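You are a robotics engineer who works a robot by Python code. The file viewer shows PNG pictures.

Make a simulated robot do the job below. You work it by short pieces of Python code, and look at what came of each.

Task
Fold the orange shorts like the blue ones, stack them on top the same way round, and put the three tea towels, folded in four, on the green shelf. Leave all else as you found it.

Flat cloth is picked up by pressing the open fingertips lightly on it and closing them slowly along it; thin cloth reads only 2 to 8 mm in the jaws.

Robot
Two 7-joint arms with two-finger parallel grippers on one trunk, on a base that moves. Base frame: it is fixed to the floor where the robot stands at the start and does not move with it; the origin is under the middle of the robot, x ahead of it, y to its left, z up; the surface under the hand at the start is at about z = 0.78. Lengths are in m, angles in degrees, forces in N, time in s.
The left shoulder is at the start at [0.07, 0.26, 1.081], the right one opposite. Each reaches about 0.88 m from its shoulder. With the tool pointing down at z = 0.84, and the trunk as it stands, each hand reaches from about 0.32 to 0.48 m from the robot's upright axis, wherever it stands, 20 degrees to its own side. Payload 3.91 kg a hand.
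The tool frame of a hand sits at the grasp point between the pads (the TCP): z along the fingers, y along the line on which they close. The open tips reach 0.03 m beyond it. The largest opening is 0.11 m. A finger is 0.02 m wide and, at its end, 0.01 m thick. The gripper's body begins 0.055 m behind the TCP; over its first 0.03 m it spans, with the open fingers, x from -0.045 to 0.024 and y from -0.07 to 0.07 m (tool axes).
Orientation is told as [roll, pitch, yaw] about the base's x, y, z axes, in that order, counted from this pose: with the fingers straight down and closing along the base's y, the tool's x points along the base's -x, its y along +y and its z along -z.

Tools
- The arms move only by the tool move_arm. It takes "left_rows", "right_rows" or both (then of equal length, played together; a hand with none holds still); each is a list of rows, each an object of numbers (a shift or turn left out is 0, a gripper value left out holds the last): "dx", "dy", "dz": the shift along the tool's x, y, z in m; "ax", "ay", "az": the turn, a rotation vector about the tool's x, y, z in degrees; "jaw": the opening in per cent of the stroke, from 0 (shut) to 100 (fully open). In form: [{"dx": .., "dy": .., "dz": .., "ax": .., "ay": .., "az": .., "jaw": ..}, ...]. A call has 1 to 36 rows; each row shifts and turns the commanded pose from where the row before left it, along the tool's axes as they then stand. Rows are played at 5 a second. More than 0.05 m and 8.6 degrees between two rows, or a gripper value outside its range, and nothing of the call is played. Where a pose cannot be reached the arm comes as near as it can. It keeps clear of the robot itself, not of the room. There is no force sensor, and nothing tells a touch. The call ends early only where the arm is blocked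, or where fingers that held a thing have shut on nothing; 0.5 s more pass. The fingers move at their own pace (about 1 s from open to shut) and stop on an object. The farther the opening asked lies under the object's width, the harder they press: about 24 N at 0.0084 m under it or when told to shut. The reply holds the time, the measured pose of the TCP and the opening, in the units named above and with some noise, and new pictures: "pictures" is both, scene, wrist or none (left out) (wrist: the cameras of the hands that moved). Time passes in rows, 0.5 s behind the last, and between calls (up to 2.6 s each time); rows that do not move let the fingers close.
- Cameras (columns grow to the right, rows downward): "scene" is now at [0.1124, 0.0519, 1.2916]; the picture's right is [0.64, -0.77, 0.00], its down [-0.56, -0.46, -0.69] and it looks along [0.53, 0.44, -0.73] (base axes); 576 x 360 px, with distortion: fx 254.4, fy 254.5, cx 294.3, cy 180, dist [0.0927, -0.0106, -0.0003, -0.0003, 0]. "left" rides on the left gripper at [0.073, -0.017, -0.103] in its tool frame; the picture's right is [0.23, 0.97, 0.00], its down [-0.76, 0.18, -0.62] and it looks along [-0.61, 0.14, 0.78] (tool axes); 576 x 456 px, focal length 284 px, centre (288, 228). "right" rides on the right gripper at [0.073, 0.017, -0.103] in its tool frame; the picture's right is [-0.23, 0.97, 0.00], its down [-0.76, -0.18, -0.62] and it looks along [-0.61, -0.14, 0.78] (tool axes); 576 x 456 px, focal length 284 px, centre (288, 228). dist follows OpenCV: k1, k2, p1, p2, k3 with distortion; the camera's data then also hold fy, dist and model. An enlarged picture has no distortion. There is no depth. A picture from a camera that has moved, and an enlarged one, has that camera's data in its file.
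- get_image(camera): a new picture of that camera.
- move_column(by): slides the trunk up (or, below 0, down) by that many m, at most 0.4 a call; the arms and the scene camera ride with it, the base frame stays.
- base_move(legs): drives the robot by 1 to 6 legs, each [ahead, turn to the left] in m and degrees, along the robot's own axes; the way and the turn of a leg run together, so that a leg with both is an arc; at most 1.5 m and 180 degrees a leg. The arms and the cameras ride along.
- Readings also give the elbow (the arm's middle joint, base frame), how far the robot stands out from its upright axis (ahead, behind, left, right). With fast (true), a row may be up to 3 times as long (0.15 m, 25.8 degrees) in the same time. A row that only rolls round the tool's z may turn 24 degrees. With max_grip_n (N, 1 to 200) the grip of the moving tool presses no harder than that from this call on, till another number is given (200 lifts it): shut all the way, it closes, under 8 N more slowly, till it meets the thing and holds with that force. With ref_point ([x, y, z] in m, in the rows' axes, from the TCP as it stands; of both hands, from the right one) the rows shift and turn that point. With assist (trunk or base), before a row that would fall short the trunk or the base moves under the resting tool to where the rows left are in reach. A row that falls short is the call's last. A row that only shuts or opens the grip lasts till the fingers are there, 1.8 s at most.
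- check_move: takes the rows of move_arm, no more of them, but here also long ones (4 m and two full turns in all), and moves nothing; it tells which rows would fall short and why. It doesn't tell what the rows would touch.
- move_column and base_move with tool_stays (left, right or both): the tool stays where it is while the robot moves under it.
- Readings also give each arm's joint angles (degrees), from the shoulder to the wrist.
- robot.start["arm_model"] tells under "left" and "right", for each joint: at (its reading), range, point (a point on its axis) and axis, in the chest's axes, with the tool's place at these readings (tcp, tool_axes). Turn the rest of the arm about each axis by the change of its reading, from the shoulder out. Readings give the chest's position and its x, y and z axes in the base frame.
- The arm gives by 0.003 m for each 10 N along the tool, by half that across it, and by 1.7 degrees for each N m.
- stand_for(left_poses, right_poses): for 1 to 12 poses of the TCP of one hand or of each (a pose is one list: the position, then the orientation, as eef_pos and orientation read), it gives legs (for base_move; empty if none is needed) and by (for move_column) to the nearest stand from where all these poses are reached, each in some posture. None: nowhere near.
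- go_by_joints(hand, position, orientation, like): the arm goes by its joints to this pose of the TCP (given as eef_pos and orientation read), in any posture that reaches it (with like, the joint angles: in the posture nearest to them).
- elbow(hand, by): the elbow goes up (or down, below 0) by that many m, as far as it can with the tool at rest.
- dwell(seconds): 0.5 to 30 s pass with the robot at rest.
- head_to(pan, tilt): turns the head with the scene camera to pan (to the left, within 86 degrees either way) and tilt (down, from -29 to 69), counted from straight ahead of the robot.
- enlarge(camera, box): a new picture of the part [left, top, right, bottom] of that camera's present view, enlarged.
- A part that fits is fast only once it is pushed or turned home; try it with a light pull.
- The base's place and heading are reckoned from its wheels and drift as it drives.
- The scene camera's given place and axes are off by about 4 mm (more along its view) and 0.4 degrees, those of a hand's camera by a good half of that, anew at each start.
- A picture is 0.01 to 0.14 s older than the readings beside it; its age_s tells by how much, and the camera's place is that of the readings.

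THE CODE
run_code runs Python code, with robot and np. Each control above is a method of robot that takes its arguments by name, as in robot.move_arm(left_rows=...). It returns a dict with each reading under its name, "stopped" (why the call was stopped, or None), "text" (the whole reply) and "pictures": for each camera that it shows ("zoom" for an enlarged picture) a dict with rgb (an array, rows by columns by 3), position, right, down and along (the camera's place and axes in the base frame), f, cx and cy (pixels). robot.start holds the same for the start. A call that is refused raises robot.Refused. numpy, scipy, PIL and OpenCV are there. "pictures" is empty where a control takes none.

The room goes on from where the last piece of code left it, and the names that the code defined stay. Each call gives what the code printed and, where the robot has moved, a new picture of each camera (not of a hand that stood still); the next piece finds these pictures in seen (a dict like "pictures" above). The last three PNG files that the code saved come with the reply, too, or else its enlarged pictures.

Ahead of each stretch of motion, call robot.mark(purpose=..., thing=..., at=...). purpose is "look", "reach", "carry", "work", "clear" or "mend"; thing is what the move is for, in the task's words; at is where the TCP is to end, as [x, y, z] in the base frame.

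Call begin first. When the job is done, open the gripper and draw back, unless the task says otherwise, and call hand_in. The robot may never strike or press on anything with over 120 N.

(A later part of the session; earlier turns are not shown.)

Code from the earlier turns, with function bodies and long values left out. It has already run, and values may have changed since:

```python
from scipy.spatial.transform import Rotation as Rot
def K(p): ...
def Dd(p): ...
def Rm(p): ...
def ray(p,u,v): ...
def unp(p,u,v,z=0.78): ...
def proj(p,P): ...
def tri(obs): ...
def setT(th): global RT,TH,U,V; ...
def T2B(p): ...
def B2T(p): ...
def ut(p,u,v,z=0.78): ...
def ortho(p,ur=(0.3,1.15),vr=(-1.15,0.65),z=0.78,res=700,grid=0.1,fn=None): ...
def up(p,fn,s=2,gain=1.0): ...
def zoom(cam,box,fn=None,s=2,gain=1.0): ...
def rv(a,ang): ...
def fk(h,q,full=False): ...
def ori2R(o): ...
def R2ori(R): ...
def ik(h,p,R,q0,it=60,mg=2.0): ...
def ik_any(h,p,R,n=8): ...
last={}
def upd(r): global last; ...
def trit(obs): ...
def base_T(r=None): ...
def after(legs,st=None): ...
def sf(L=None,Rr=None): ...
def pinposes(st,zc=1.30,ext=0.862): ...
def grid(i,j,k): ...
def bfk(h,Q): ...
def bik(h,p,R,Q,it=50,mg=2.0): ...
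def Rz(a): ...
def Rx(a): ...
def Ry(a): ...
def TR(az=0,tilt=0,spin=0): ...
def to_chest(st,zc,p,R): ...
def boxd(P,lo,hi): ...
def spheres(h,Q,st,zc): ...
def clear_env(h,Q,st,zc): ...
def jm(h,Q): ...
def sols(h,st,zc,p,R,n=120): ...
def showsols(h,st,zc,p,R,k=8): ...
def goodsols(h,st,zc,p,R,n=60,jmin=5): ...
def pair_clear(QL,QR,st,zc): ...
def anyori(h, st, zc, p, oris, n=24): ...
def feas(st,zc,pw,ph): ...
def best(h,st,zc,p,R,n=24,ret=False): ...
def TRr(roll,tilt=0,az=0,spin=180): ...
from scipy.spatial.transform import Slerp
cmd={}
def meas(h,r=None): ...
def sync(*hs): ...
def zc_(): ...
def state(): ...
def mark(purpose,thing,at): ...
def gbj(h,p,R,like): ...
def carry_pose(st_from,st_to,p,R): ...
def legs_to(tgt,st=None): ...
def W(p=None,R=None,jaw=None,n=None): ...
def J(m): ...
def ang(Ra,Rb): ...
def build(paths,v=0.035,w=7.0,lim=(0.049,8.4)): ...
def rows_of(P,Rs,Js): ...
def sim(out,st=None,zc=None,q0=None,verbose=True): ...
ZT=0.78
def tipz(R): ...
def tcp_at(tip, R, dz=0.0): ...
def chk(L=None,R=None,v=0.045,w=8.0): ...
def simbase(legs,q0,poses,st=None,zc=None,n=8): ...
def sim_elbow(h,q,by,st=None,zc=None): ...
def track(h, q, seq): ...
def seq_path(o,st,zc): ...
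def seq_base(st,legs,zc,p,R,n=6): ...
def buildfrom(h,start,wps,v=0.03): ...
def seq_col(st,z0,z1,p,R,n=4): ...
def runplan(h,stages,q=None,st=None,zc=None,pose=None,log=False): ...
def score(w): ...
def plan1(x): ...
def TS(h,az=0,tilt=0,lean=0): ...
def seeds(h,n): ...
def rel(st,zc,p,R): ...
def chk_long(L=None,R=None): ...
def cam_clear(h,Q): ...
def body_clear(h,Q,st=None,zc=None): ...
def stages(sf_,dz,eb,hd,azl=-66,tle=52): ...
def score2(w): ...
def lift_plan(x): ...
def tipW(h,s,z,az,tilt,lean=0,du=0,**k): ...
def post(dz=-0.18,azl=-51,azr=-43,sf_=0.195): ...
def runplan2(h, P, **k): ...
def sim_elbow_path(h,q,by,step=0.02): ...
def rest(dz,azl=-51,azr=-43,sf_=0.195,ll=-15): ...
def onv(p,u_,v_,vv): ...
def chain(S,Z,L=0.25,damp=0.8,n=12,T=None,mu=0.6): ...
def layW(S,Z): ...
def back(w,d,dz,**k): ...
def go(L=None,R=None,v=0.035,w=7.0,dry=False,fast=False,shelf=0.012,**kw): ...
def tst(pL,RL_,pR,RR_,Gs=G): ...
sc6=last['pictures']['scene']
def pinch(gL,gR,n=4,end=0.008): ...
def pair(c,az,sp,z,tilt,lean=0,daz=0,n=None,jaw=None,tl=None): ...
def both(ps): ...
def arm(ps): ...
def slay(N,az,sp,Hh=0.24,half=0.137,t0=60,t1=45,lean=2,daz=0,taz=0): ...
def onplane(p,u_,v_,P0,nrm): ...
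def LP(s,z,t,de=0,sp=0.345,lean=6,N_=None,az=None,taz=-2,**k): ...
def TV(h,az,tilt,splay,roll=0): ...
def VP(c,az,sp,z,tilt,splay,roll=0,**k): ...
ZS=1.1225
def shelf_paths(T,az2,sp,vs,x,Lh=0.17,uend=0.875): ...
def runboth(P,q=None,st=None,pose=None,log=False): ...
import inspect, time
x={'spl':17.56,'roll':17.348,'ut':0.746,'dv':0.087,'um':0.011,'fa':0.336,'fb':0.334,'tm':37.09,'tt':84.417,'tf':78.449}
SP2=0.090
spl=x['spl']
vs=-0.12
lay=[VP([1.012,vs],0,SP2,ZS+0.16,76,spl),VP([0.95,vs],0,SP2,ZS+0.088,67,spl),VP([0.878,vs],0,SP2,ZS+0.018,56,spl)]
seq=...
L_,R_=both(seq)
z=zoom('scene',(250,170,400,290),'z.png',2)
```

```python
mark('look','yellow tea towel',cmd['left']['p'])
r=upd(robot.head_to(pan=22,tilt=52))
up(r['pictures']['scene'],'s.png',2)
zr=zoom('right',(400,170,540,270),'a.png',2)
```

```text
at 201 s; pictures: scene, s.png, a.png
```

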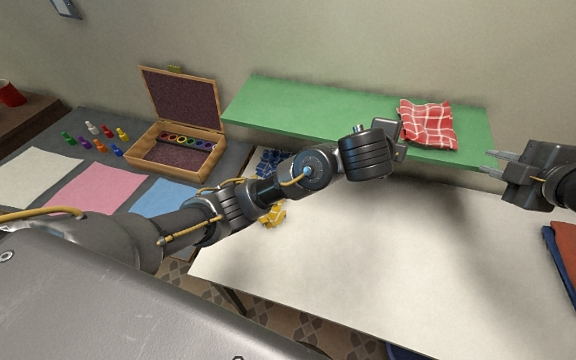

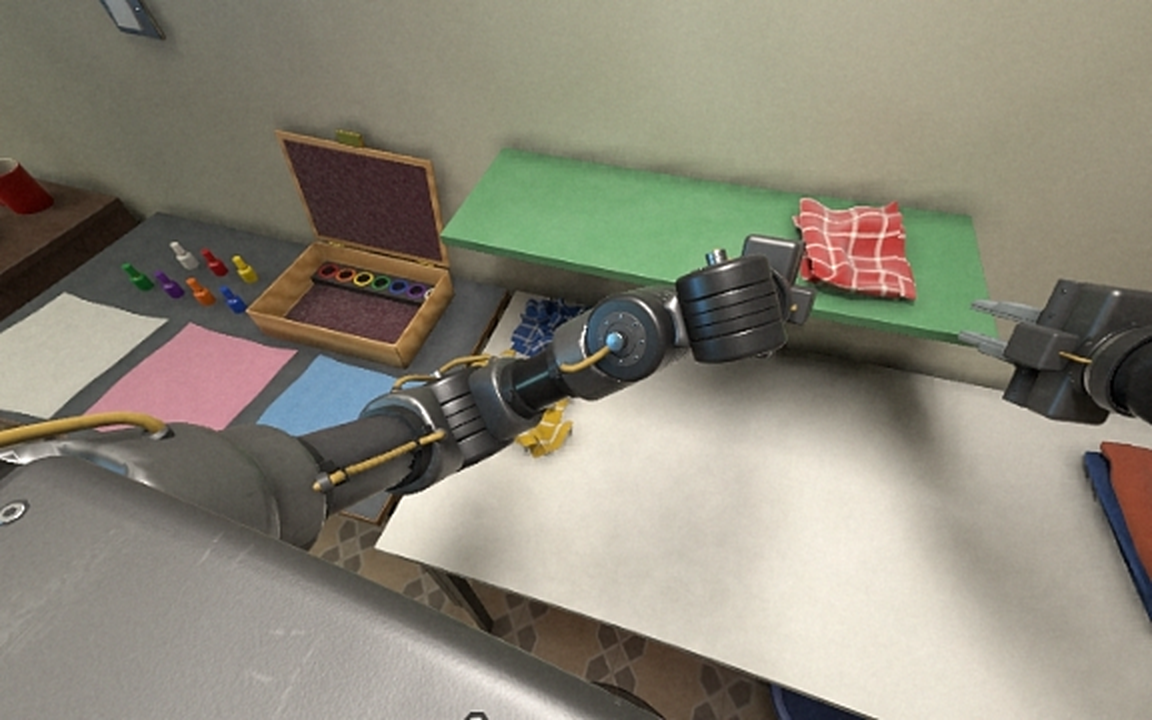

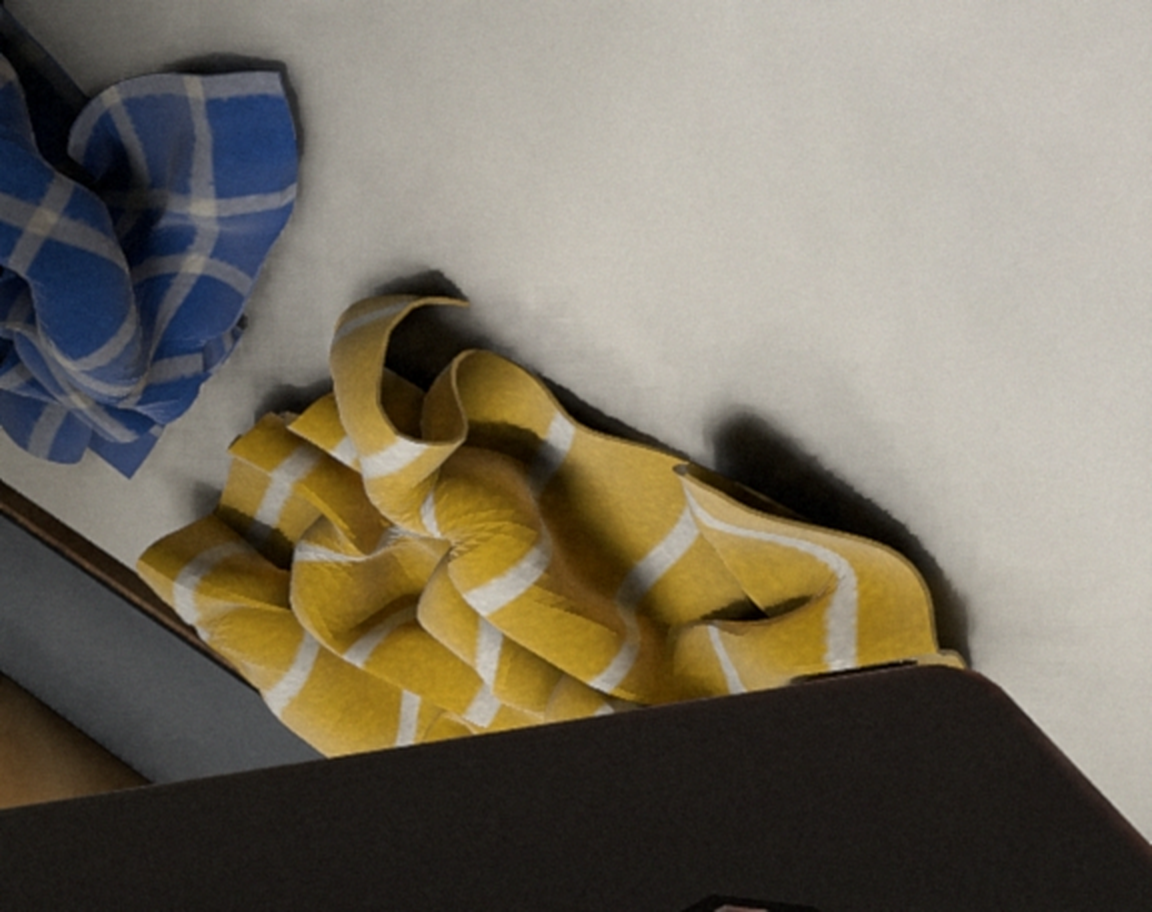

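```python
zs=zoom('scene',(240,185,312,240),'b.png',2)
print(zs['rgb'].shape,zr['rgb'].shape)
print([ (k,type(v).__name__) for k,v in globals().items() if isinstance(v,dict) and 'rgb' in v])
```

```text
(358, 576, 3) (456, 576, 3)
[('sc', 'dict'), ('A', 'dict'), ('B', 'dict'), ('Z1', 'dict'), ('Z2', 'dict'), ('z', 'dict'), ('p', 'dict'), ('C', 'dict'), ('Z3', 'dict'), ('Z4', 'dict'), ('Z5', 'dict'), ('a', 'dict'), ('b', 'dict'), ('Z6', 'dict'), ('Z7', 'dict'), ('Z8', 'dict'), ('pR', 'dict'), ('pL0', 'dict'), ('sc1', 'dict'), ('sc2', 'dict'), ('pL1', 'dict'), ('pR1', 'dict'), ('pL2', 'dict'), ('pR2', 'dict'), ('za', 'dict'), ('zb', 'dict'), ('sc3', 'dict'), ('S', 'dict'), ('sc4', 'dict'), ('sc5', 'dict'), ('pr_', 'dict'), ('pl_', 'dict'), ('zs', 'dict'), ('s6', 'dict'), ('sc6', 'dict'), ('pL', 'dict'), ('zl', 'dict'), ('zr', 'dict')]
at 201 s; pictures: b.png
```

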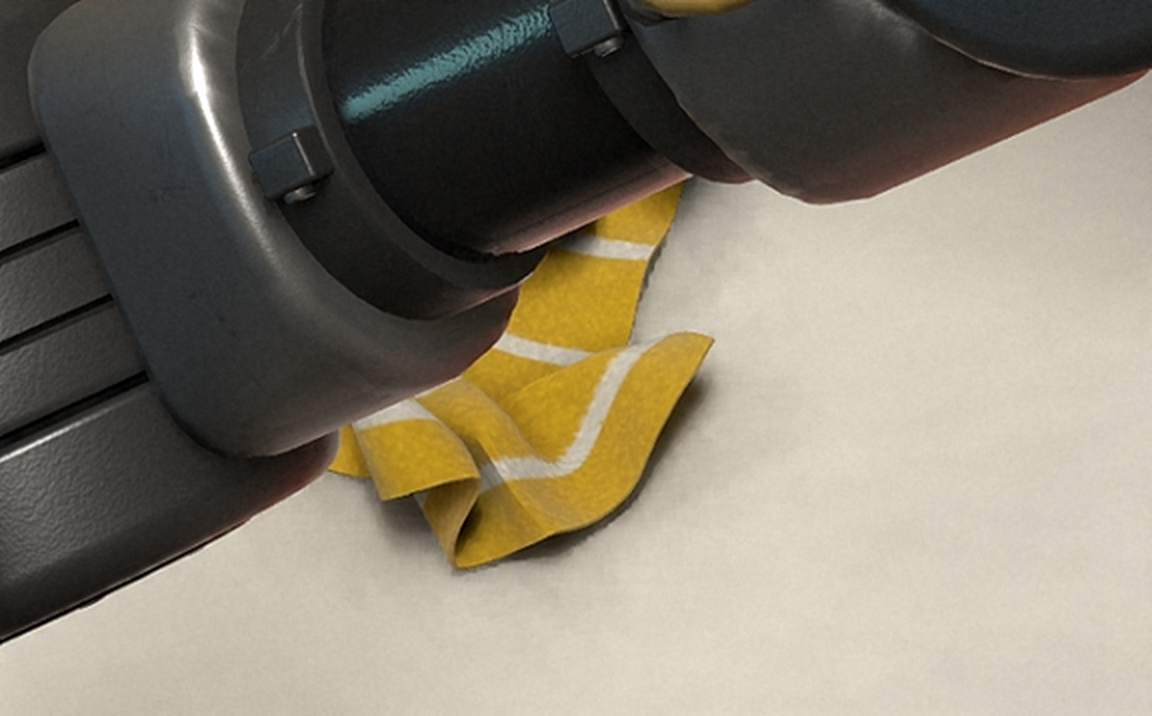

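```python
for nm,a_,b_ in[('tip',(714,340),(680,467)),('stripe end',(640,345),(690,490)),('bend',(570,465),(845,575)),('edge low',(457,567),(962,662)),('edge bulge',(615,508),(915,565)),('crease',(515,398),(770,612))]:
    print(nm,trit([(zs,a_[0]/2,a_[1]/2),(zr,b_[0]/2,b_[1]/2)]))
ortho(zs,(0.64,0.84),(0.18,0.38),z=0.795,res=4000,grid=0.02,fn='o.png')
ortho(sc6,(0.62,1.08),(0.14,0.54),z=0.79,res=2000,grid=0.05,fn='o2.png')
```

```text
tip (array([0.7455, 0.2279, 0.81  ]), [[np.float64(0.4), np.float64(6.0)], [np.float64(-8.1), np.float64(0.2)]])
stripe end (array([0.7438, 0.2493, 0.7987]), [[np.float64(0.5), np.float64(7.5)], [np.float64(-10.0), np.float64(0.2)]])
bend (array([0.7061, 0.2579, 0.7913]), [[np.float64(0.7), np.float64(7.7)], [np.float64(-10.5), np.float64(0.0)]])
edge low (array([0.6751, 0.2812, 0.7782]), [[np.float64(0.7), np.float64(6.4)], [np.float64(-8.8), np.float64(-0.2)]])
edge bulge (array([0.6961, 0.2415, 0.7917]), [[np.float64(0.9), np.float64(8.6)], [np.float64(-12.2), np.float64(0.0)]])
crease (array([0.7154, 0.2763, 0.7999]), [[np.float64(0.9), np.float64(11.3)], [np.float64(-14.9), np.float64(-0.0)]])
at 201 s; pictures: o.png, o2.png
```

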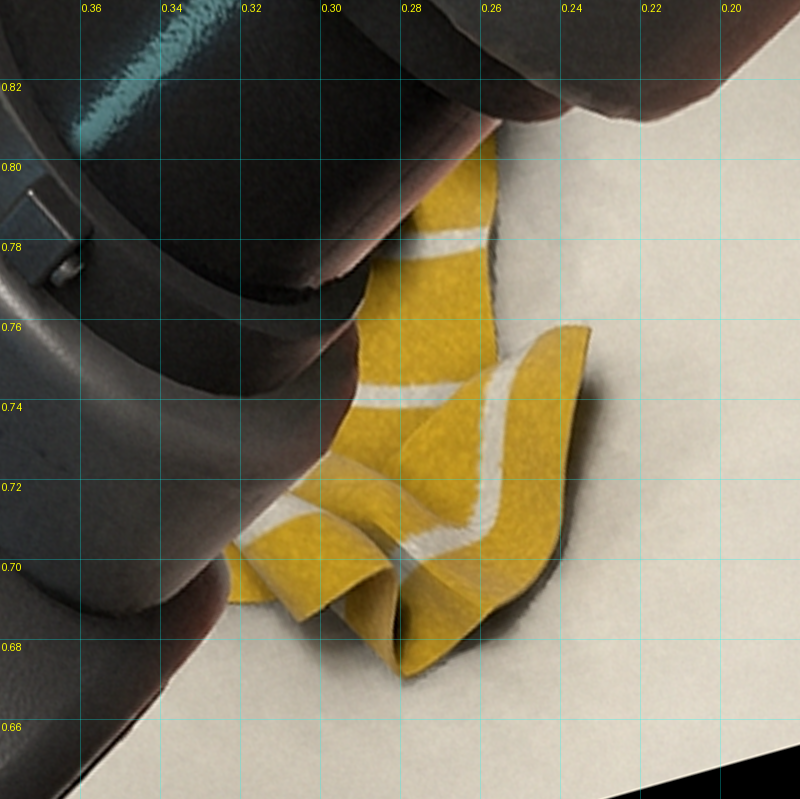

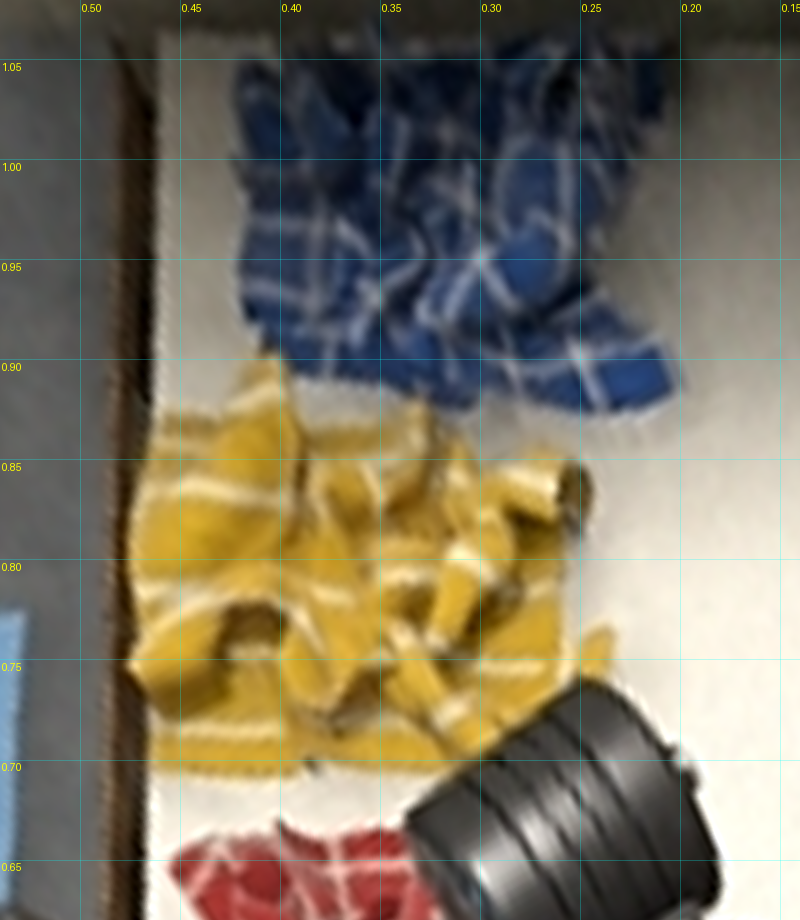

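```python
def TP(tip,R,**k): return W(np.array(tip,float)-R[:,2]*0.03,R,**k)
RL=TS('left',0,0,-3);RR=TS('right',68,36,0)
gL=TP([0.712,0.447,0.78],RL);gR=TP([0.730,0.247,0.797],RR)
pL=TP([0.690,0.447,0.88],TS('left',0,8,-3));pR=W(gR['p']-RR[:,2]*0.07+[0,0,0.03],RR)
out=[]
t0=time.time()
for t1 in(20,30,40):
  for d in(0.04,0.08,0.12,0.16):
    for t2 in(-15,0,12):
        lg=[[0,t1],[d,t2]];st=after(lg)
        a=W(*rel(st,zc_(),pL['p'],pL['R']));b=W(*rel(st,zc_(),pR['p'],pR['R']))
        hang=pair(st[:2]+0.50*np.array([np.cos(np.radians(st[2])),np.sin(np.radians(st[2]))]),st[2],0.30,1.06,45,6)
        mL=W([0.64,0.06,1.10],Slerp([0,1],Rot.from_matrix([cmd['left']['R'],a['R']]))(0.4).as_matrix());mR=W([0.64,-0.22,1.10],Slerp([0,1],Rot.from_matrix([cmd['right']['R'],b['R']]))(0.4).as_matrix())
        P=[('arm',dict(left=[mL,a],right=[mR,b])),('ride',lg),('arm',dict(left=[gL],right=[gR])),arm([hang])]
        r=runboth(P)
        out.append((round(min(score2(r['left'][0]),score2(r['right'][0])),1),lg,st,r['left'][0].round(3),r['right'][0].round(3)))
out.sort(key=lambda o:-o[0])
for o in out[:10]: print(o)
print(time.time()-t0)
```

```text
(np.float64(9.0), [[0, 20], [0.04, -15]], array([ 0.208,  0.063, -1.5  ]), array([ 0.   ,  0.084,  0.022, 11.754,  0.075]), array([0.003, 0.093, 0.029, 3.   , 0.046]))
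(np.float64(9.0), [[0, 20], [0.04, 0]], array([ 0.208,  0.069, 13.5  ]), array([ 0.   ,  0.037,  0.027, 13.086,  0.076]), array([0.002, 0.079, 0.044, 3.   , 0.046]))
(np.float64(9.0), [[0, 20], [0.08, -15]], array([ 0.248,  0.068, -1.5  ]), array([ 0.   ,  0.061,  0.022, 11.754,  0.075]), array([0.005, 0.082, 0.036, 3.   , 0.046]))
(np.float64(9.0), [[0, 20], [0.08, 0]], array([ 0.247,  0.078, 13.5  ]), array([ 0.   ,  0.077,  0.027, 13.085,  0.075]), array([0.004, 0.059, 0.042, 3.   , 0.046]))
(np.float64(9.0), [[0, 20], [0.08, 12]], array([ 0.244,  0.086, 25.5  ]), array([ 0.   ,  0.045,  0.03 , 13.128,  0.075]), array([0.004, 0.045, 0.042, 3.   , 0.046]))
(np.float64(9.0), [[0, 30], [0.04, -15]], array([0.207, 0.07 , 8.5  ]), array([ 0.   ,  0.057,  0.026, 12.676,  0.075]), array([0.003, 0.084, 0.044, 3.   , 0.046]))
(np.float64(9.0), [[0, 30], [0.08, -15]], array([0.245, 0.081, 8.5  ]), array([ 0.   ,  0.082,  0.025, 12.676,  0.075]), array([0.004, 0.066, 0.042, 3.   , 0.046]))
(np.float64(9.0), [[0, 30], [0.08, 0]], array([ 0.242,  0.091, 23.5  ]), array([ 0.   ,  0.049,  0.03 , 13.111,  0.075]), array([0.004, 0.05 , 0.042, 3.   , 0.046]))
(np.float64(9.0), [[0, 40], [0.08, -15]], array([ 0.24 ,  0.094, 18.5  ]), array([ 0.   ,  0.06 ,  0.028, 13.057,  0.075]), array([0.004, 0.062, 0.045, 3.   , 0.046]))
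(np.float64(8.5), [[0, 40], [0.04, -15]], array([ 0.205,  0.077, 18.5  ]), array([ 0.   ,  0.021,  0.029, 13.197,  0.075]), array([0.002, 0.076, 0.044, 3.   , 0.046]))
3.506734848022461
at 201 s; pictures: none, as the robot has not moved
```

```python
print([ (j['range']) for j in robot.start['arm_model']['right']['joints']] if 'joints' in robot.start['arm_model']['right'] else robot.start['arm_model']['right'])
def yplan(lg,azr,tr,tl=0,azl=0,log=False,dz=0):
    RL=TS('left',azl,tl,-3);RR=TS('right',azr,tr,0)
    gL=TP([0.712,0.447,0.78],RL);gR=TP([0.730,0.247,0.797],RR)
    pL=TP([0.690,0.447,0.88],TS('left',azl,tl+8,-3));pR=W(gR['p']-RR[:,2]*0.07+[0,0,0.03],RR)
    st=after(lg)
    a=W(*rel(st,zc_(),pL['p'],pL['R']));b=W(*rel(st,zc_(),pR['p'],pR['R']))
    hang=pair(st[:2]+0.50*np.array([np.cos(np.radians(st[2])),np.sin(np.radians(st[2]))]),st[2],0.30,1.06,45,6)
    mL=W([0.64,0.06,1.10],Slerp([0,1],Rot.from_matrix([cmd['left']['R'],a['R']]))(0.4).as_matrix());mR=W([0.64,-0.22,1.10],Slerp([0,1],Rot.from_matrix([cmd['right']['R'],b['R']]))(0.4).as_matrix())
    P=[('arm',dict(left=[mL,a],right=[mR,b])),('ride',lg),('arm',dict(left=[gL],right=[gR])),arm([hang])]
    return runboth(P,log=log),P
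r,P=yplan([[0,30],[0.08,-15]],68,36,log=True)
```

```text
{'at': [141.43, -14.67, -125.52, 91.73, -35.73, 47.78, -155.64], 'range': [[-66.0, 170.0], [-23.0, 147.0], [-147.0, 147.0], [2.0, 144.0], [-84.0, 84.0], [-115.0, 115.0], [-172.0, 172.0]], 'point': [[0.0699, -0.1881, 0.0], [0.0699, -0.2605, 0.0], [0.1383, -0.2317, 0.0859], [0.3081, -0.1403, 0.2701], [0.3985, 0.0492, 0.1664], [0.4508, 0.0728, 0.1143], [0.4508, 0.0728, 0.0593]], 'axis': [[0.0, -1.0, -0.0003], [0.782, 0.0002, -0.6233], [0.603, 0.253, 0.7566], [-0.7282, 0.562, 0.3924], [0.6126, 0.2767, 0.7404], [-0.4116, 0.9114, -0.0001], [-0.0001, -0.0002, -1.0]], 'slides': [False, False, False, False, False, False, False], 'tcp': [0.4508, 0.0728, -0.0757], 'tool_axes': [[-1.0, 0.001, 0.0001], [0.001, 1.0, -0.0002], [-0.0001, -0.0002, -1.0]]}
    left arm [ 0.17  0.06 -6.5 ] 1.41 [ 0.     0.096  0.025 12.676  0.168] [  10.   -2.    9.   97.    9. -100. -116.] elb [0.36 0.29 1.04]
    left ride [0.25 0.08 8.5 ] 1.41 [ 0.     0.103  0.053 15.096  0.168] [  10.   -2.    9.   97.    9. -100. -116.] elb [0.37 0.35 1.04]
    left arm [0.25 0.08 8.5 ] 1.41 [ 0.     0.083  0.053 19.261  0.075] [  18.   -1.    8.   68.    8.  -86. -114.] elb [0.42 0.37 1.06]
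    left arm [0.25 0.08 8.5 ] 1.41 [ 0.     0.082  0.031 13.069  0.105] [ 20.  28. -48. 131.   4. -91. -36.] elb [0.39 0.52 1.09]
    right arm [ 0.17  0.06 -6.5 ] 1.41 [ 0.     0.158  0.053 16.272  0.132] [  61.   13. -108.   89.  -23.  -31.   -6.] elb [ 0.52 -0.3   1.22]
    right ride [0.25 0.08 8.5 ] 1.41 [ 0.     0.076  0.053 36.174  0.132] [  61.   13. -108.   89.  -23.  -31.   -6.] elb [ 0.68 -0.18  1.22]
    right arm [0.25 0.08 8.5 ] 1.41 [ 0.     0.076  0.053 25.542  0.046] [  53.    3. -111.   64.  -15.  -19.  -14.] elb [ 0.64 -0.11  1.17]
    right arm [0.25 0.08 8.5 ] 1.41 [0.004 0.066 0.042 3.    0.073] [  96.    6. -134.  131.  -81.  -62.  139.] elb [ 0.73 -0.12  1.42]
at 201 s; pictures: none, as the robot has not moved
```

```python
def dirv(a): return np.array([np.cos(np.radians(a)),np.sin(np.radians(a))])
def laychain(N_,az,sp=0.345):
    k=dict(N_=np.array(N_),az=az,sp=sp)
    down=[LP(-0.045,0.245,52,**k),LP(0.03,0.195,48,**k),LP(0.11,0.14,46,**k),LP(0.18,0.085,44,**k)]
    back=[LP(0.125,0.085,34,**k),LP(0.07,0.06,22,**k),LP(0.03,0.028,12,**k)]
    return down,back
def yplan(lg,azr=68,tr=36,eR=0,eL=0,back=(-0.17,0),log=False,rh=0.50,when=0):
    RL=TS('left',0,0,-3);RR=TS('right',azr,tr,0)
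    gL=TP([0.712,0.447,0.78],RL);gR=TP([0.730,0.247,0.797],RR)
    pL=TP([0.690,0.447,0.88],TS('left',0,8,-3));pR=W(gR['p']-RR[:,2]*0.07+[0,0,0.03],RR)
    st=after(lg)
    a=W(*rel(st,zc_(),pL['p'],pL['R']));b=W(*rel(st,zc_(),pR['p'],pR['R']))
    l1=[TP([0.70,0.43,0.89],TS('left',4,15,-4)),TP([0.705,0.20,0.89],TS('right',35,30,3))]
    hang=pair(st[:2]+rh*dirv(st[2]+4),st[2]+2,0.33,1.07,48,6)
    mL=W([0.64,0.06,1.10],Slerp([0,1],Rot.from_matrix([cmd['left']['R'],a['R']]))(0.4).as_matrix());mR=W([0.64,-0.22,1.10],Slerp([0,1],Rot.from_matrix([cmd['right']['R'],b['R']]))(0.4).as_matrix())
    sb=after([back],st);N_=sb[:2]+0.525*dirv(sb[2]-4)
    dn,bk=laychain(N_,sb[2]+4)
    E=[('elbow','right',eR),('elbow','left',eL)]
    P=(E if when==0 else [])+[('arm',dict(left=[mL,a],right=[mR,b]))]+(E if when==1 else [])+[('ride',lg),('arm',dict(left=[gL],right=[gR])),arm([l1,hang]),('ride',[back]),arm(dn),arm(bk)]
    return runboth(P,log=log),P,N_,sb
out=[]
for lg in([[0,30],[0.08,-15]],[[0,25],[0.08,0]],[[0,20],[0.06,0]],[[0.07,22]]):
  for eR,when in((0,0),(-0.2,0),(-0.3,0),(-0.1,1),(-0.16,1)):
    for azr,tr in((68,36),(55,30)):
        r,P,N_,sb=yplan(lg,azr,tr,eR,0,(-0.16,12-after(lg)[2]),when=when)
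        out.append((round(min(score2(r['left'][0]),score2(r['right'][0])),1),lg,eR,when,azr,N_.round(2),r['left'][0].round(3),r['right'][0].round(3)))
out.sort(key=lambda o:-o[0])
for o in out[:12]: print(o)
```

```text
(np.float64(3.4), [[0, 25], [0.08, 0]], -0.2, 0, 68, array([0.61, 0.12]), array([0.   , 0.061, 0.024, 4.162, 0.075]), array([0.007, 0.078, 0.028, 6.091, 0.046]))
(np.float64(3.2), [[0, 25], [0.08, 0]], -0.3, 0, 68, array([0.61, 0.12]), array([0.   , 0.061, 0.024, 4.162, 0.075]), array([0.007, 0.078, 0.028, 5.115, 0.046]))
(np.float64(1.9), [[0, 25], [0.08, 0]], -0.16, 1, 68, array([0.61, 0.12]), array([0.   , 0.061, 0.024, 4.162, 0.075]), array([ 0.008,  0.078,  0.028, 11.839,  0.046]))
(np.float64(-5.4), [[0.07, 22]], -0.16, 1, 68, array([0.6, 0.1]), array([0.   , 0.056, 0.024, 3.382, 0.075]), array([ 0.01 ,  0.083,  0.028, 11.765,  0.046]))
(np.float64(-6.3), [[0.07, 22]], -0.2, 0, 68, array([0.6, 0.1]), array([0.   , 0.056, 0.024, 3.382, 0.075]), array([0.01 , 0.083, 0.028, 6.091, 0.046]))
(np.float64(-7.2), [[0.07, 22]], -0.3, 0, 68, array([0.6, 0.1]), array([0.   , 0.056, 0.024, 3.382, 0.075]), array([0.011, 0.083, 0.028, 5.115, 0.046]))
(np.float64(-7.9), [[0, 30], [0.08, -15]], -0.16, 1, 68, array([0.61, 0.13]), array([0.   , 0.083, 0.025, 3.   , 0.075]), array([ 0.011,  0.081,  0.028, 11.7  ,  0.046]))
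(np.float64(-8.1), [[0, 20], [0.06, 0]], -0.16, 1, 68, array([0.59, 0.11]), array([0.   , 0.056, 0.024, 3.284, 0.075]), array([ 0.011,  0.091,  0.028, 11.731,  0.046]))
(np.float64(-9.2), [[0, 20], [0.06, 0]], -0.3, 0, 68, array([0.59, 0.11]), array([0.   , 0.056, 0.024, 3.284, 0.075]), array([0.011, 0.091, 0.028, 5.115, 0.046]))
(np.float64(-11.0), [[0, 20], [0.06, 0]], -0.2, 0, 68, array([0.59, 0.11]), array([0.   , 0.056, 0.024, 3.284, 0.075]), array([0.012, 0.09 , 0.028, 6.091, 0.046]))
(np.float64(-12.5), [[0, 30], [0.08, -15]], -0.2, 0, 68, array([0.61, 0.13]), array([0.   , 0.083, 0.025, 3.   , 0.075]), array([0.012, 0.081, 0.028, 6.091, 0.046]))
(np.float64(-13.6), [[0, 30], [0.08, -15]], -0.3, 0, 68, array([0.61, 0.13]), array([0.   , 0.083, 0.025, 3.   , 0.075]), array([0.013, 0.081, 0.028, 5.115, 0.046]))
at 201 s; pictures: none, as the robot has not moved
```

```python
r,P,N_,sb=yplan([[0,25],[0.08,0]],68,36,-0.16,0,(-0.16,-6.5),when=1,log=True);print(N_,sb)
```

```text
left arm [ 0.17  0.06 -6.5 ] 1.41 [ 0.     0.061  0.028 13.303  0.168] [  16.   -5.   -1.   88.    3.  -97. -109.] elb [0.4  0.26 1.05]
    left ride [ 0.24  0.08 18.5 ] 1.41 [ 0.     0.077  0.045 17.828  0.168] [  16.   -5.   -1.   88.    3.  -97. -109.] elb [0.37 0.36 1.05]
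    left arm [ 0.24  0.08 18.5 ] 1.41 [ 0.     0.084  0.041 18.153  0.075] [  26.   -5.   -2.   54.    3.  -81. -108.] elb [0.42 0.38 1.08]
    left arm [ 0.24  0.08 18.5 ] 1.41 [0.    0.086 0.04  8.841 0.11 ] [  7.  24. -27. 135. -10. -87. -38.] elb [0.25 0.51 1.06]
    left ride [ 0.09  0.04 12.  ] 1.41 [0.    0.21  0.04  8.841 0.221] [  7.  24. -27. 135. -10. -87. -38.] elb [0.14 0.46 1.06]
    left arm [ 0.09  0.04 12.  ] 1.41 [0.    0.14  0.024 4.162 0.1  ] [  73.    8. -139.   65.  -13.  -34.   63.] elb [0.44 0.42 1.28]
    left arm [ 0.09  0.04 12.  ] 1.41 [0.    0.15  0.053 9.965 0.092] [  73.   11. -134.   73.  -31.  -14.   69.] elb [0.44 0.43 1.28]
    right arm [ 0.17  0.06 -6.5 ] 1.41 [ 0.     0.169  0.053 15.302  0.132] [  60.   25. -109.   99.  -18.  -37.   -4.] elb [ 0.49 -0.37  1.22]
    right elbow [ 0.17  0.06 -6.5 ] 1.41 [ 0.     0.185  0.053 37.754  0.132] [ 17.  16. -38.  97. -46. -52. -48.] elb [ 0.33 -0.31  1.06]
    right ride [ 0.24  0.08 18.5 ] 1.41 [ 0.     0.085  0.053 37.754  0.132] [ 17.  16. -38.  97. -46. -52. -48.] elb [ 0.55 -0.18  1.06]
    right arm [ 0.24  0.08 18.5 ] 1.41 [ 0.     0.095  0.053 32.687  0.046] [ 20.  10. -46.  74. -27. -39. -65.] elb [ 0.55 -0.13  1.06]
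    right arm [ 0.24  0.08 18.5 ] 1.41 [ 0.     0.078  0.028 13.473  0.06 ] [ 33.  32. -67. 131.   9. -90. -25.] elb [ 0.63 -0.25  1.13]
    right ride [ 0.09  0.04 12.  ] 1.41 [ 0.     0.105  0.028 13.473  0.293] [ 33.  32. -67. 131.   9. -90. -25.] elb [ 0.44 -0.33  1.13]
    right arm [ 0.09  0.04 12.  ] 1.41 [ 0.008  0.081  0.035 11.839  0.1  ] [ 47.  22. -76.  60. -11. -32.  -3.] elb [ 0.5  -0.26  1.17]
    right arm [ 0.09  0.04 12.  ] 1.41 [ 0.     0.095  0.053 29.597  0.092] [ 45.  24. -66.  64. -54. -34.  14.] elb [ 0.49 -0.27  1.16]
[0.61089074 0.11606588] [ 0.091  0.043 12.   ]
at 201 s; pictures: none, as the robot has not moved
```

```python
lg=[[0,25],[0.08,0]];st=after(lg)
RL=TS('left',0,0,-3);RR=TS('right',68,36,0)
gL=TP([0.712,0.447,0.78],RL);gR=TP([0.730,0.247,0.797],RR)
pL=TP([0.680,0.447,0.885],TS('left',0,10,-3));pR=W(gR['p']-RR[:,2]*0.08+[0,0,0.03],RR)
a=W(*rel(st,zc_(),pL['p'],pL['R']),jaw=J(0.055));b=W(*rel(st,zc_(),pR['p'],pR['R']),jaw=J(0.05))
print(a['p'],b['p'])
mL=W([0.66,0.08,1.10],Slerp([0,1],Rot.from_matrix([cmd['left']['R'],a['R']]))(0.4).as_matrix())
o=go([mL,a],None,v=0.045,w=8,dry=True)
q0=np.array(last['right_joint angles'],float)
q1,e=bik('right',*to_chest(base_T(),zc_(),b['p'],b['R']),np.array([[15,15,-33,97,-46,-52,-52.]]),it=40,mg=3);print(q1.round(),e)
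Q=q0+(q1[0]-q0)*np.linspace(0,1,21)[:,None]
cs,ct=clear_env('right',Q,base_T(),zc_());print(cs.round(3),ct.round(3),body_clear('right',Q,base_T(),zc_()).round(3))
print(spheres('right',Q,base_T(),zc_())[0][::4,-1].round(3))
```

```text
[0.71195019 0.2071737  0.91450374] [ 0.62952314 -0.04291728  0.91599187]
rows 10
 sim left ikerr 0.0001 shelf 0.077 tab 0.171 body 0.031 jm 15 qend [  14.   -6.    1.   92.    1.  -97. -110.]
 sim pair min 0.174 at 0/11, after start 0.240
check: every row is in reach
[[ 15.  14. -33.  99. -51. -54. -49.]] [0.00004647]
[0.16  0.152 0.144 0.138 0.128 0.12  0.113 0.107 0.101 0.097 0.095 0.094 0.096 0.1   0.107 0.113 0.122 0.134 0.148 0.165 0.184] [0.332 0.329 0.326 0.325 0.324 0.324 0.324 0.323 0.311 0.299 0.287 0.274 0.261 0.247 0.233 0.219 0.204 0.189 0.173 0.157 0.14 ] [0.053 0.053 0.053 0.053 0.053 0.053 0.053 0.053 0.053 0.053 0.053 0.053 0.053 0.053 0.053 0.053 0.053 0.053 0.053 0.053 0.053]
[[ 0.658 -0.332  1.24 ]
 [ 0.682 -0.282  1.208]
 [ 0.691 -0.233  1.169]
 [ 0.686 -0.195  1.122]
 [ 0.666 -0.169  1.064]
 [ 0.625 -0.153  0.995]]
at 201 s; pictures: scene
```

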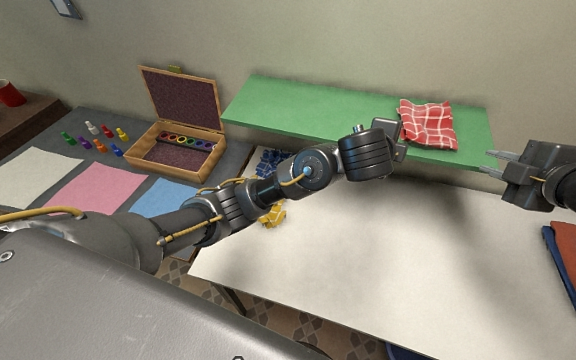

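```python
mark('reach','yellow tea towel',pL['p'])
go([mL,a],[W(),W(jaw=J(0.05))],v=0.045,w=8)
mark('reach','yellow tea towel',pR['p'])
gbj('right',b['p'],b['R'],q1[0]);state()
r=runboth([('ride',lg)],log=True)
if min(r['left'][0][1],r['right'][0][1])>0.03:
    r=upd(robot.base_move(legs=lg));sync();state()
    zs=zoom('scene',(220,130,400,250),'z.png',2)
```

```text
t 206.7 base [ 0.169  0.059 -6.5  ] zc 1.408 head [22.0, 52.0]
  left [0.713  0.2075 0.9143] dir [ 0.13 -0.12 -0.98] y [ 0.9  -0.4   0.17] open 0.0547 q [  14.   -6.    2.   92.   -1.  -97. -108.] elb [0.38 0.26 1.05] shelf 0.076 err [ 1.   0.4 -0.2]
  right [ 0.63   -0.0426  0.9156] dir [ 0.43  0.4  -0.81] y [-0.59 -0.55 -0.59] open 0.0503 q [ 15.  15. -35.  99. -49. -54. -48.] elb [ 0.32 -0.3   1.06] shelf 0.186 err [0. 0. 0.]
    left ride [ 0.24  0.08 18.5 ] 1.41 [ 0.     0.094  0.046 17.034  0.171] [  14.   -6.    2.   92.   -1.  -97. -108.] elb [0.35 0.35 1.05]
    right ride [ 0.24  0.08 18.5 ] 1.41 [ 0.     0.086  0.053 34.641  0.14 ] [ 16.  15. -35.  99. -49. -54. -48.] elb [ 0.54 -0.18  1.06]
t 209.8 base [ 0.242  0.079 18.1  ] zc 1.408 head [22.0, 52.0]
  left [0.6735 0.4409 0.9158] dir [ 0.17 -0.06 -0.98] y [ 0.98 -0.    0.17] open 0.0547 q [  14.   -6.    2.   92.   -1.  -97. -108.] elb [0.35 0.35 1.05] shelf 0.117 err [0. 0. 0.]
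  right [0.7003 0.1785 0.9175] dir [ 0.23  0.54 -0.81] y [-0.31 -0.75 -0.59] open 0.0503 q [ 15.  15. -35.  99. -49. -54. -48.] elb [ 0.53 -0.18  1.06] shelf 0.091 err [0. 0. 0.]
at 210 s; pictures: scene, right, left, z.png
```

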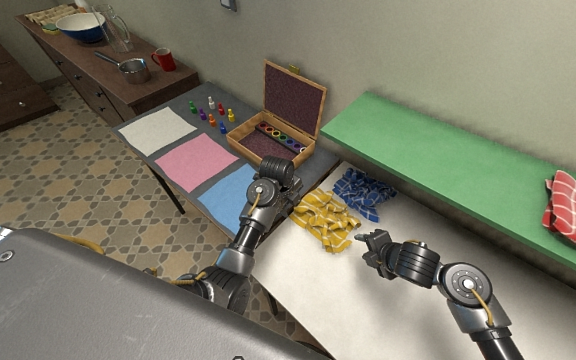

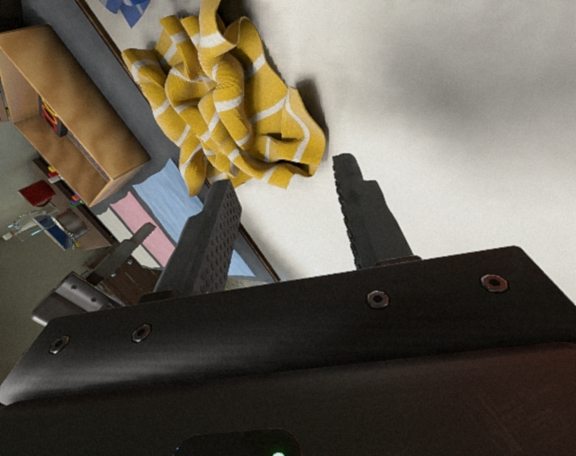

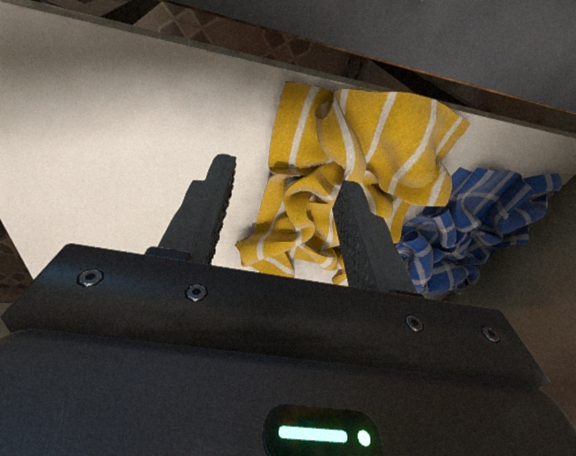

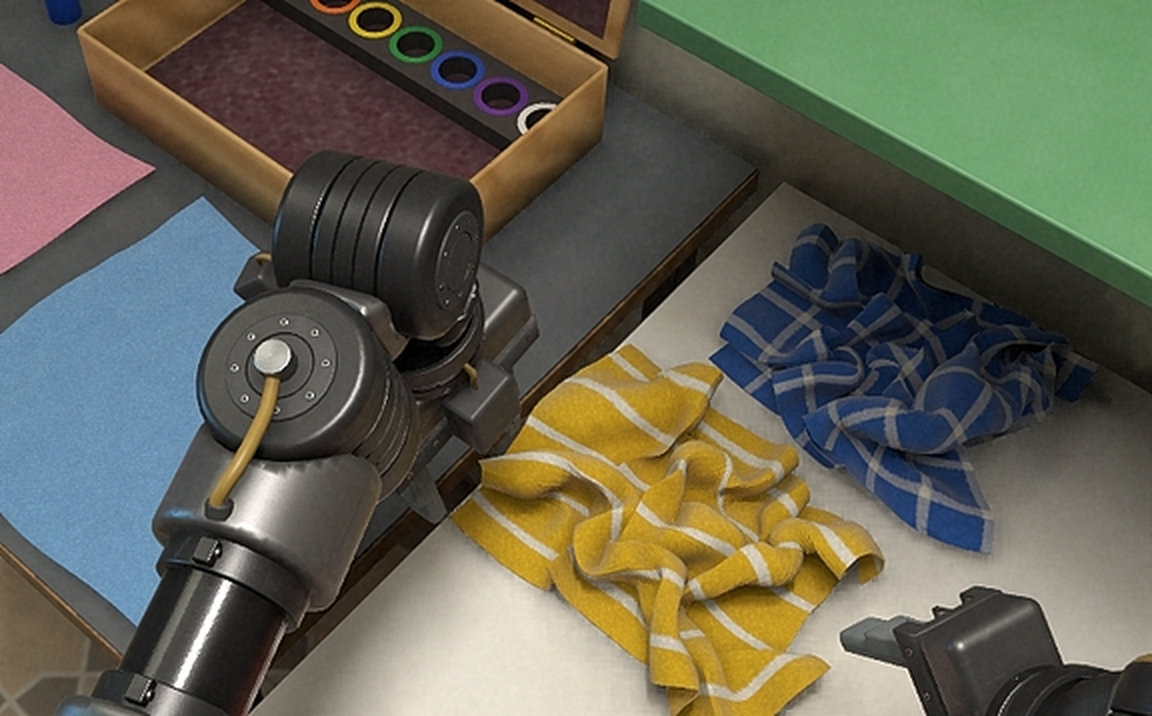

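```python
zs=zoom('scene',(285,185,375,260),'z.png',2)
zl=zoom('left',(250,70,390,200),'a.png',2,1.2)
zr=zoom('right',(225,70,365,200),'b.png',2)
```

```text
at 210 s; pictures: z.png, a.png, b.png
```

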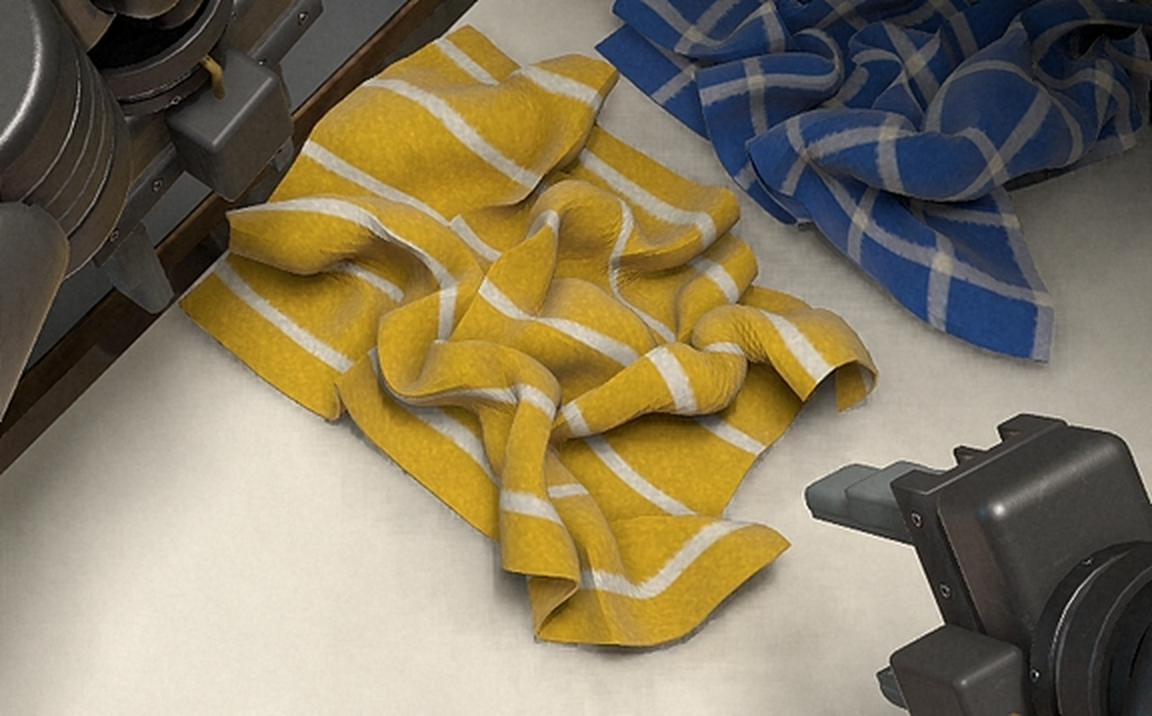

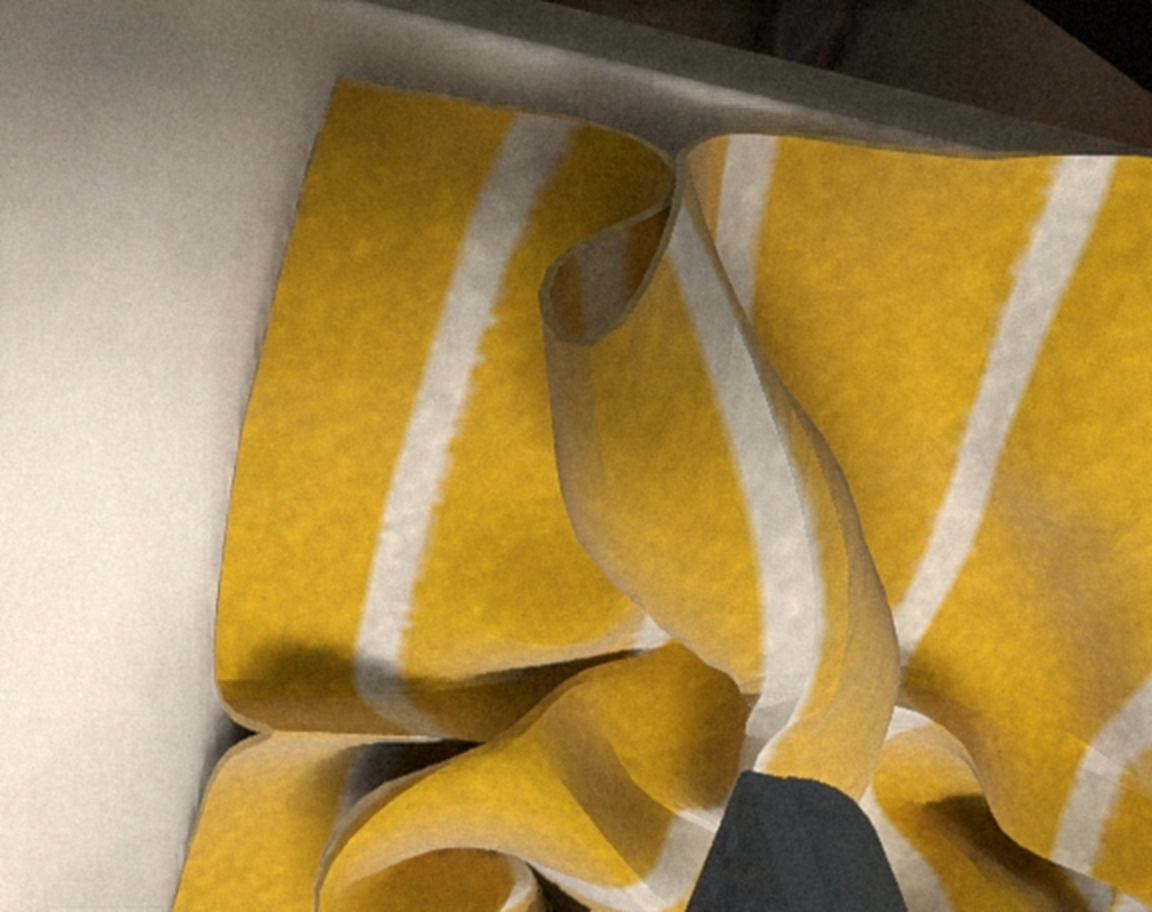

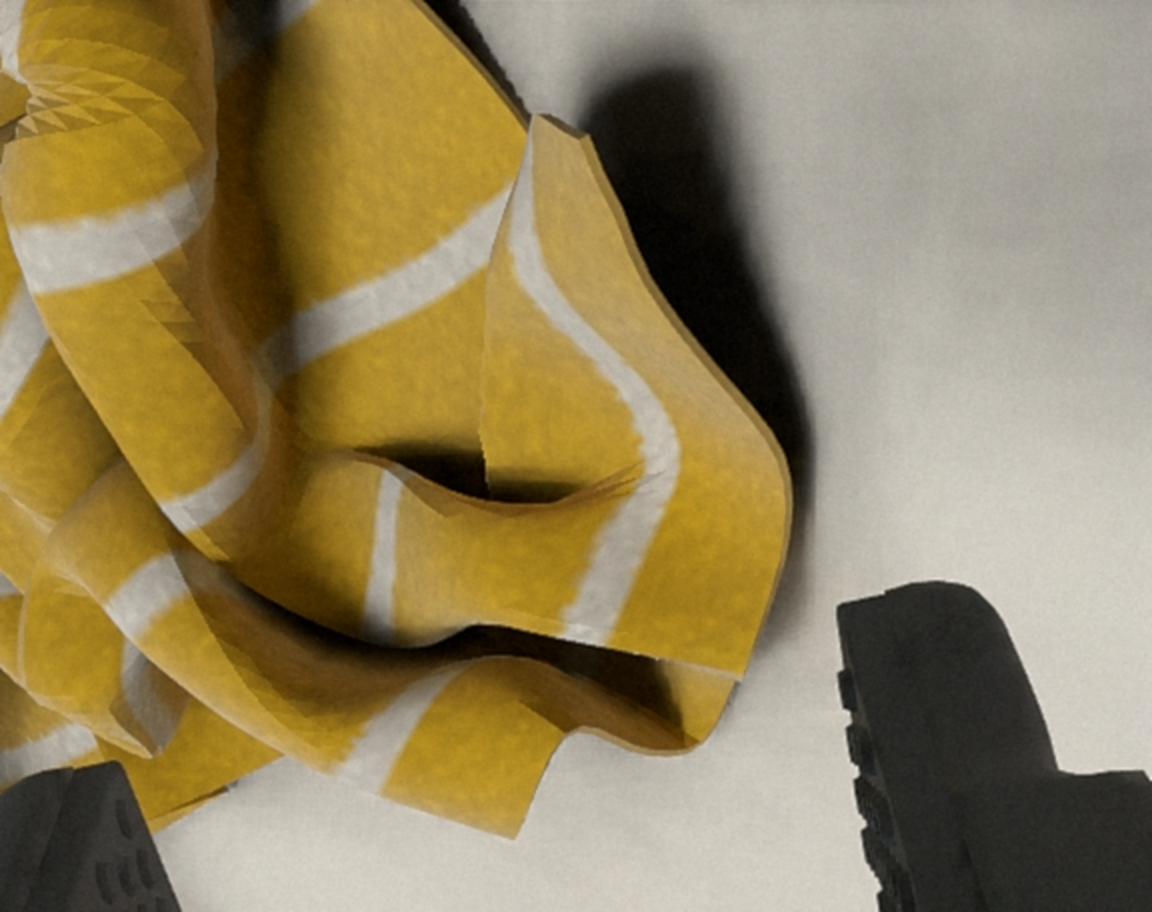

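```python
def T3(nm,*obs):
    X,e=trit([(p_,u_/2,v_/2) for p_,u_,v_ in obs]);print(nm,X,np.round(e,1).tolist());return X
T3('L corner',(zl,337,80),(zs,180,302));print(ut(zl,337/2,80/2,0.782),ut(zs,90,151,0.782))
T3('loop top',(zl,545,320),(zs,228,213))
print('loop base',ut(zl,678/2,165/2,0.79),'edge',ut(zl,265/2,340/2,0.782),ut(zl,217/2,650/2,0.782),'stripe',ut(zl,545/2,118/2,0.782),'table edge',ut(zl,350,35,0.78))
T3('tip',(zr,588,137),(zs,790,545))
T3('stripe end',(zr,530,125),(zs,735,520))
T3('bend',(zr,660,440),(zs,640,592))
T3('bulge',(zr,790,480),(zs,690,635))
T3('edge low',(zr,700,748),(zs,536,640))
T3('ridge end',(zr,485,450),(zs,615,518))
print(ut(zr,350,374,0.783),ut(zs,268,320,0.783))
```

```text
L corner [0.69   0.4627 0.7948] [[10.3, 7.2], [-2.6, 1.9]]
[0.6904 0.4603 0.782 ] [0.698  0.4672 0.782 ]
loop top [0.7079 0.4568 0.837 ] [[29.2, 15.1], [-5.7, 5.7]]
loop base [0.7278 0.4609 0.79  ] edge [0.6883 0.4312 0.782 ] [0.6903 0.3901 0.782 ] stripe [0.7142 0.4608 0.782 ] table edge [0.7308 0.4683 0.78  ]
tip [0.7466 0.2288 0.8113] [[-9.9, -3.5], [-0.1, 3.2]]
stripe end [0.752  0.2513 0.7918] [[-8.3, -3.1], [-0.2, 2.9]]
bend [0.7115 0.2633 0.784 ] [[-5.6, -1.6], [0.1, 2.2]]
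bulge [0.703  0.2384 0.7969] [[-10.9, -2.6], [0.4, 4.0]]
edge low [0.6714 0.2802 0.7887] [[-5.8, -1.4], [0.2, 2.5]]
ridge end [0.7231 0.2837 0.7938] [[-11.0, -3.6], [-0.3, 4.4]]
[0.6685 0.2841 0.783 ] [0.6751 0.2824 0.783 ]
at 210 s; pictures: none, as the robot has not moved
```

```python
RL=TS('left',0,0,-2);RR=TS('right',75,40,0)
E=np.array([0.727,0.233]);f_=dirv(75)
def RP(s,z,**k): return TP([*(E+f_*s),z],RR,**k)
zL=ZT+tipz(RL)-0.0002
Lw=[TP([0.668,0.437,0.83],TS('left',0,4,-2)),TP([0.676,0.437,0.793],RL,n=2),TP([0.702,0.437,0.788],RL,n=2),W([0.7045,0.438,zL],RL,n=1)]
Rw=[RP(-0.012,0.84),RP(0.008,0.810,n=2),RP(0.024,0.806,n=2),RP(0.028,0.806,n=1)]
mark('reach','yellow tea towel',Lw[-1]['p'])
go(Lw,Rw,v=0.03,dry=True)
go(Lw,Rw,v=0.03);state()
zl=zoom('left',(170,80,420,270),'a.png',1.5,1.3)
zr=zoom('right',(170,80,420,270),'b.png',1.5)
zs=zoom('scene',(285,185,375,260),'z.png',2)
```

```text
rows 8
 sim left ikerr 0.0000 shelf 0.091 tab 0.075 body 0.043 jm 17 qend [  24.   -4.   -4.   57.    1.  -82. -104.]
 sim right ikerr 0.0002 shelf 0.090 tab 0.048 body 0.053 jm 31 qend [ 22.   8. -43.  69. -32. -33. -72.]
 sim pair min 0.136 at 8/9, after start 0.136
check: every row is in reach
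t 211.8 base [ 0.242  0.079 18.1  ] zc 1.408 head [22.0, 52.0]
  left [0.7067 0.4384 0.8109] dir [ 0.01 -0.03 -1.  ] y [1.   0.01 0.01] open 0.0547 q [  24.   -4.   -4.   57.   -1.  -82. -102.] elb [0.41 0.38 1.08] shelf 0.093 err [2.2 0.4 0.8]
  right [0.7309 0.2424 0.8283] dir [ 0.16  0.62 -0.77] y [-0.2  -0.74 -0.64] open 0.0503 q [ 22.   8. -43.  68. -32. -32. -71.] elb [ 0.55 -0.12  1.07] shelf 0.102 err [ 1.6  1.  -0.7]
at 212 s; pictures: scene, right, left, a.png, b.png, z.png
```

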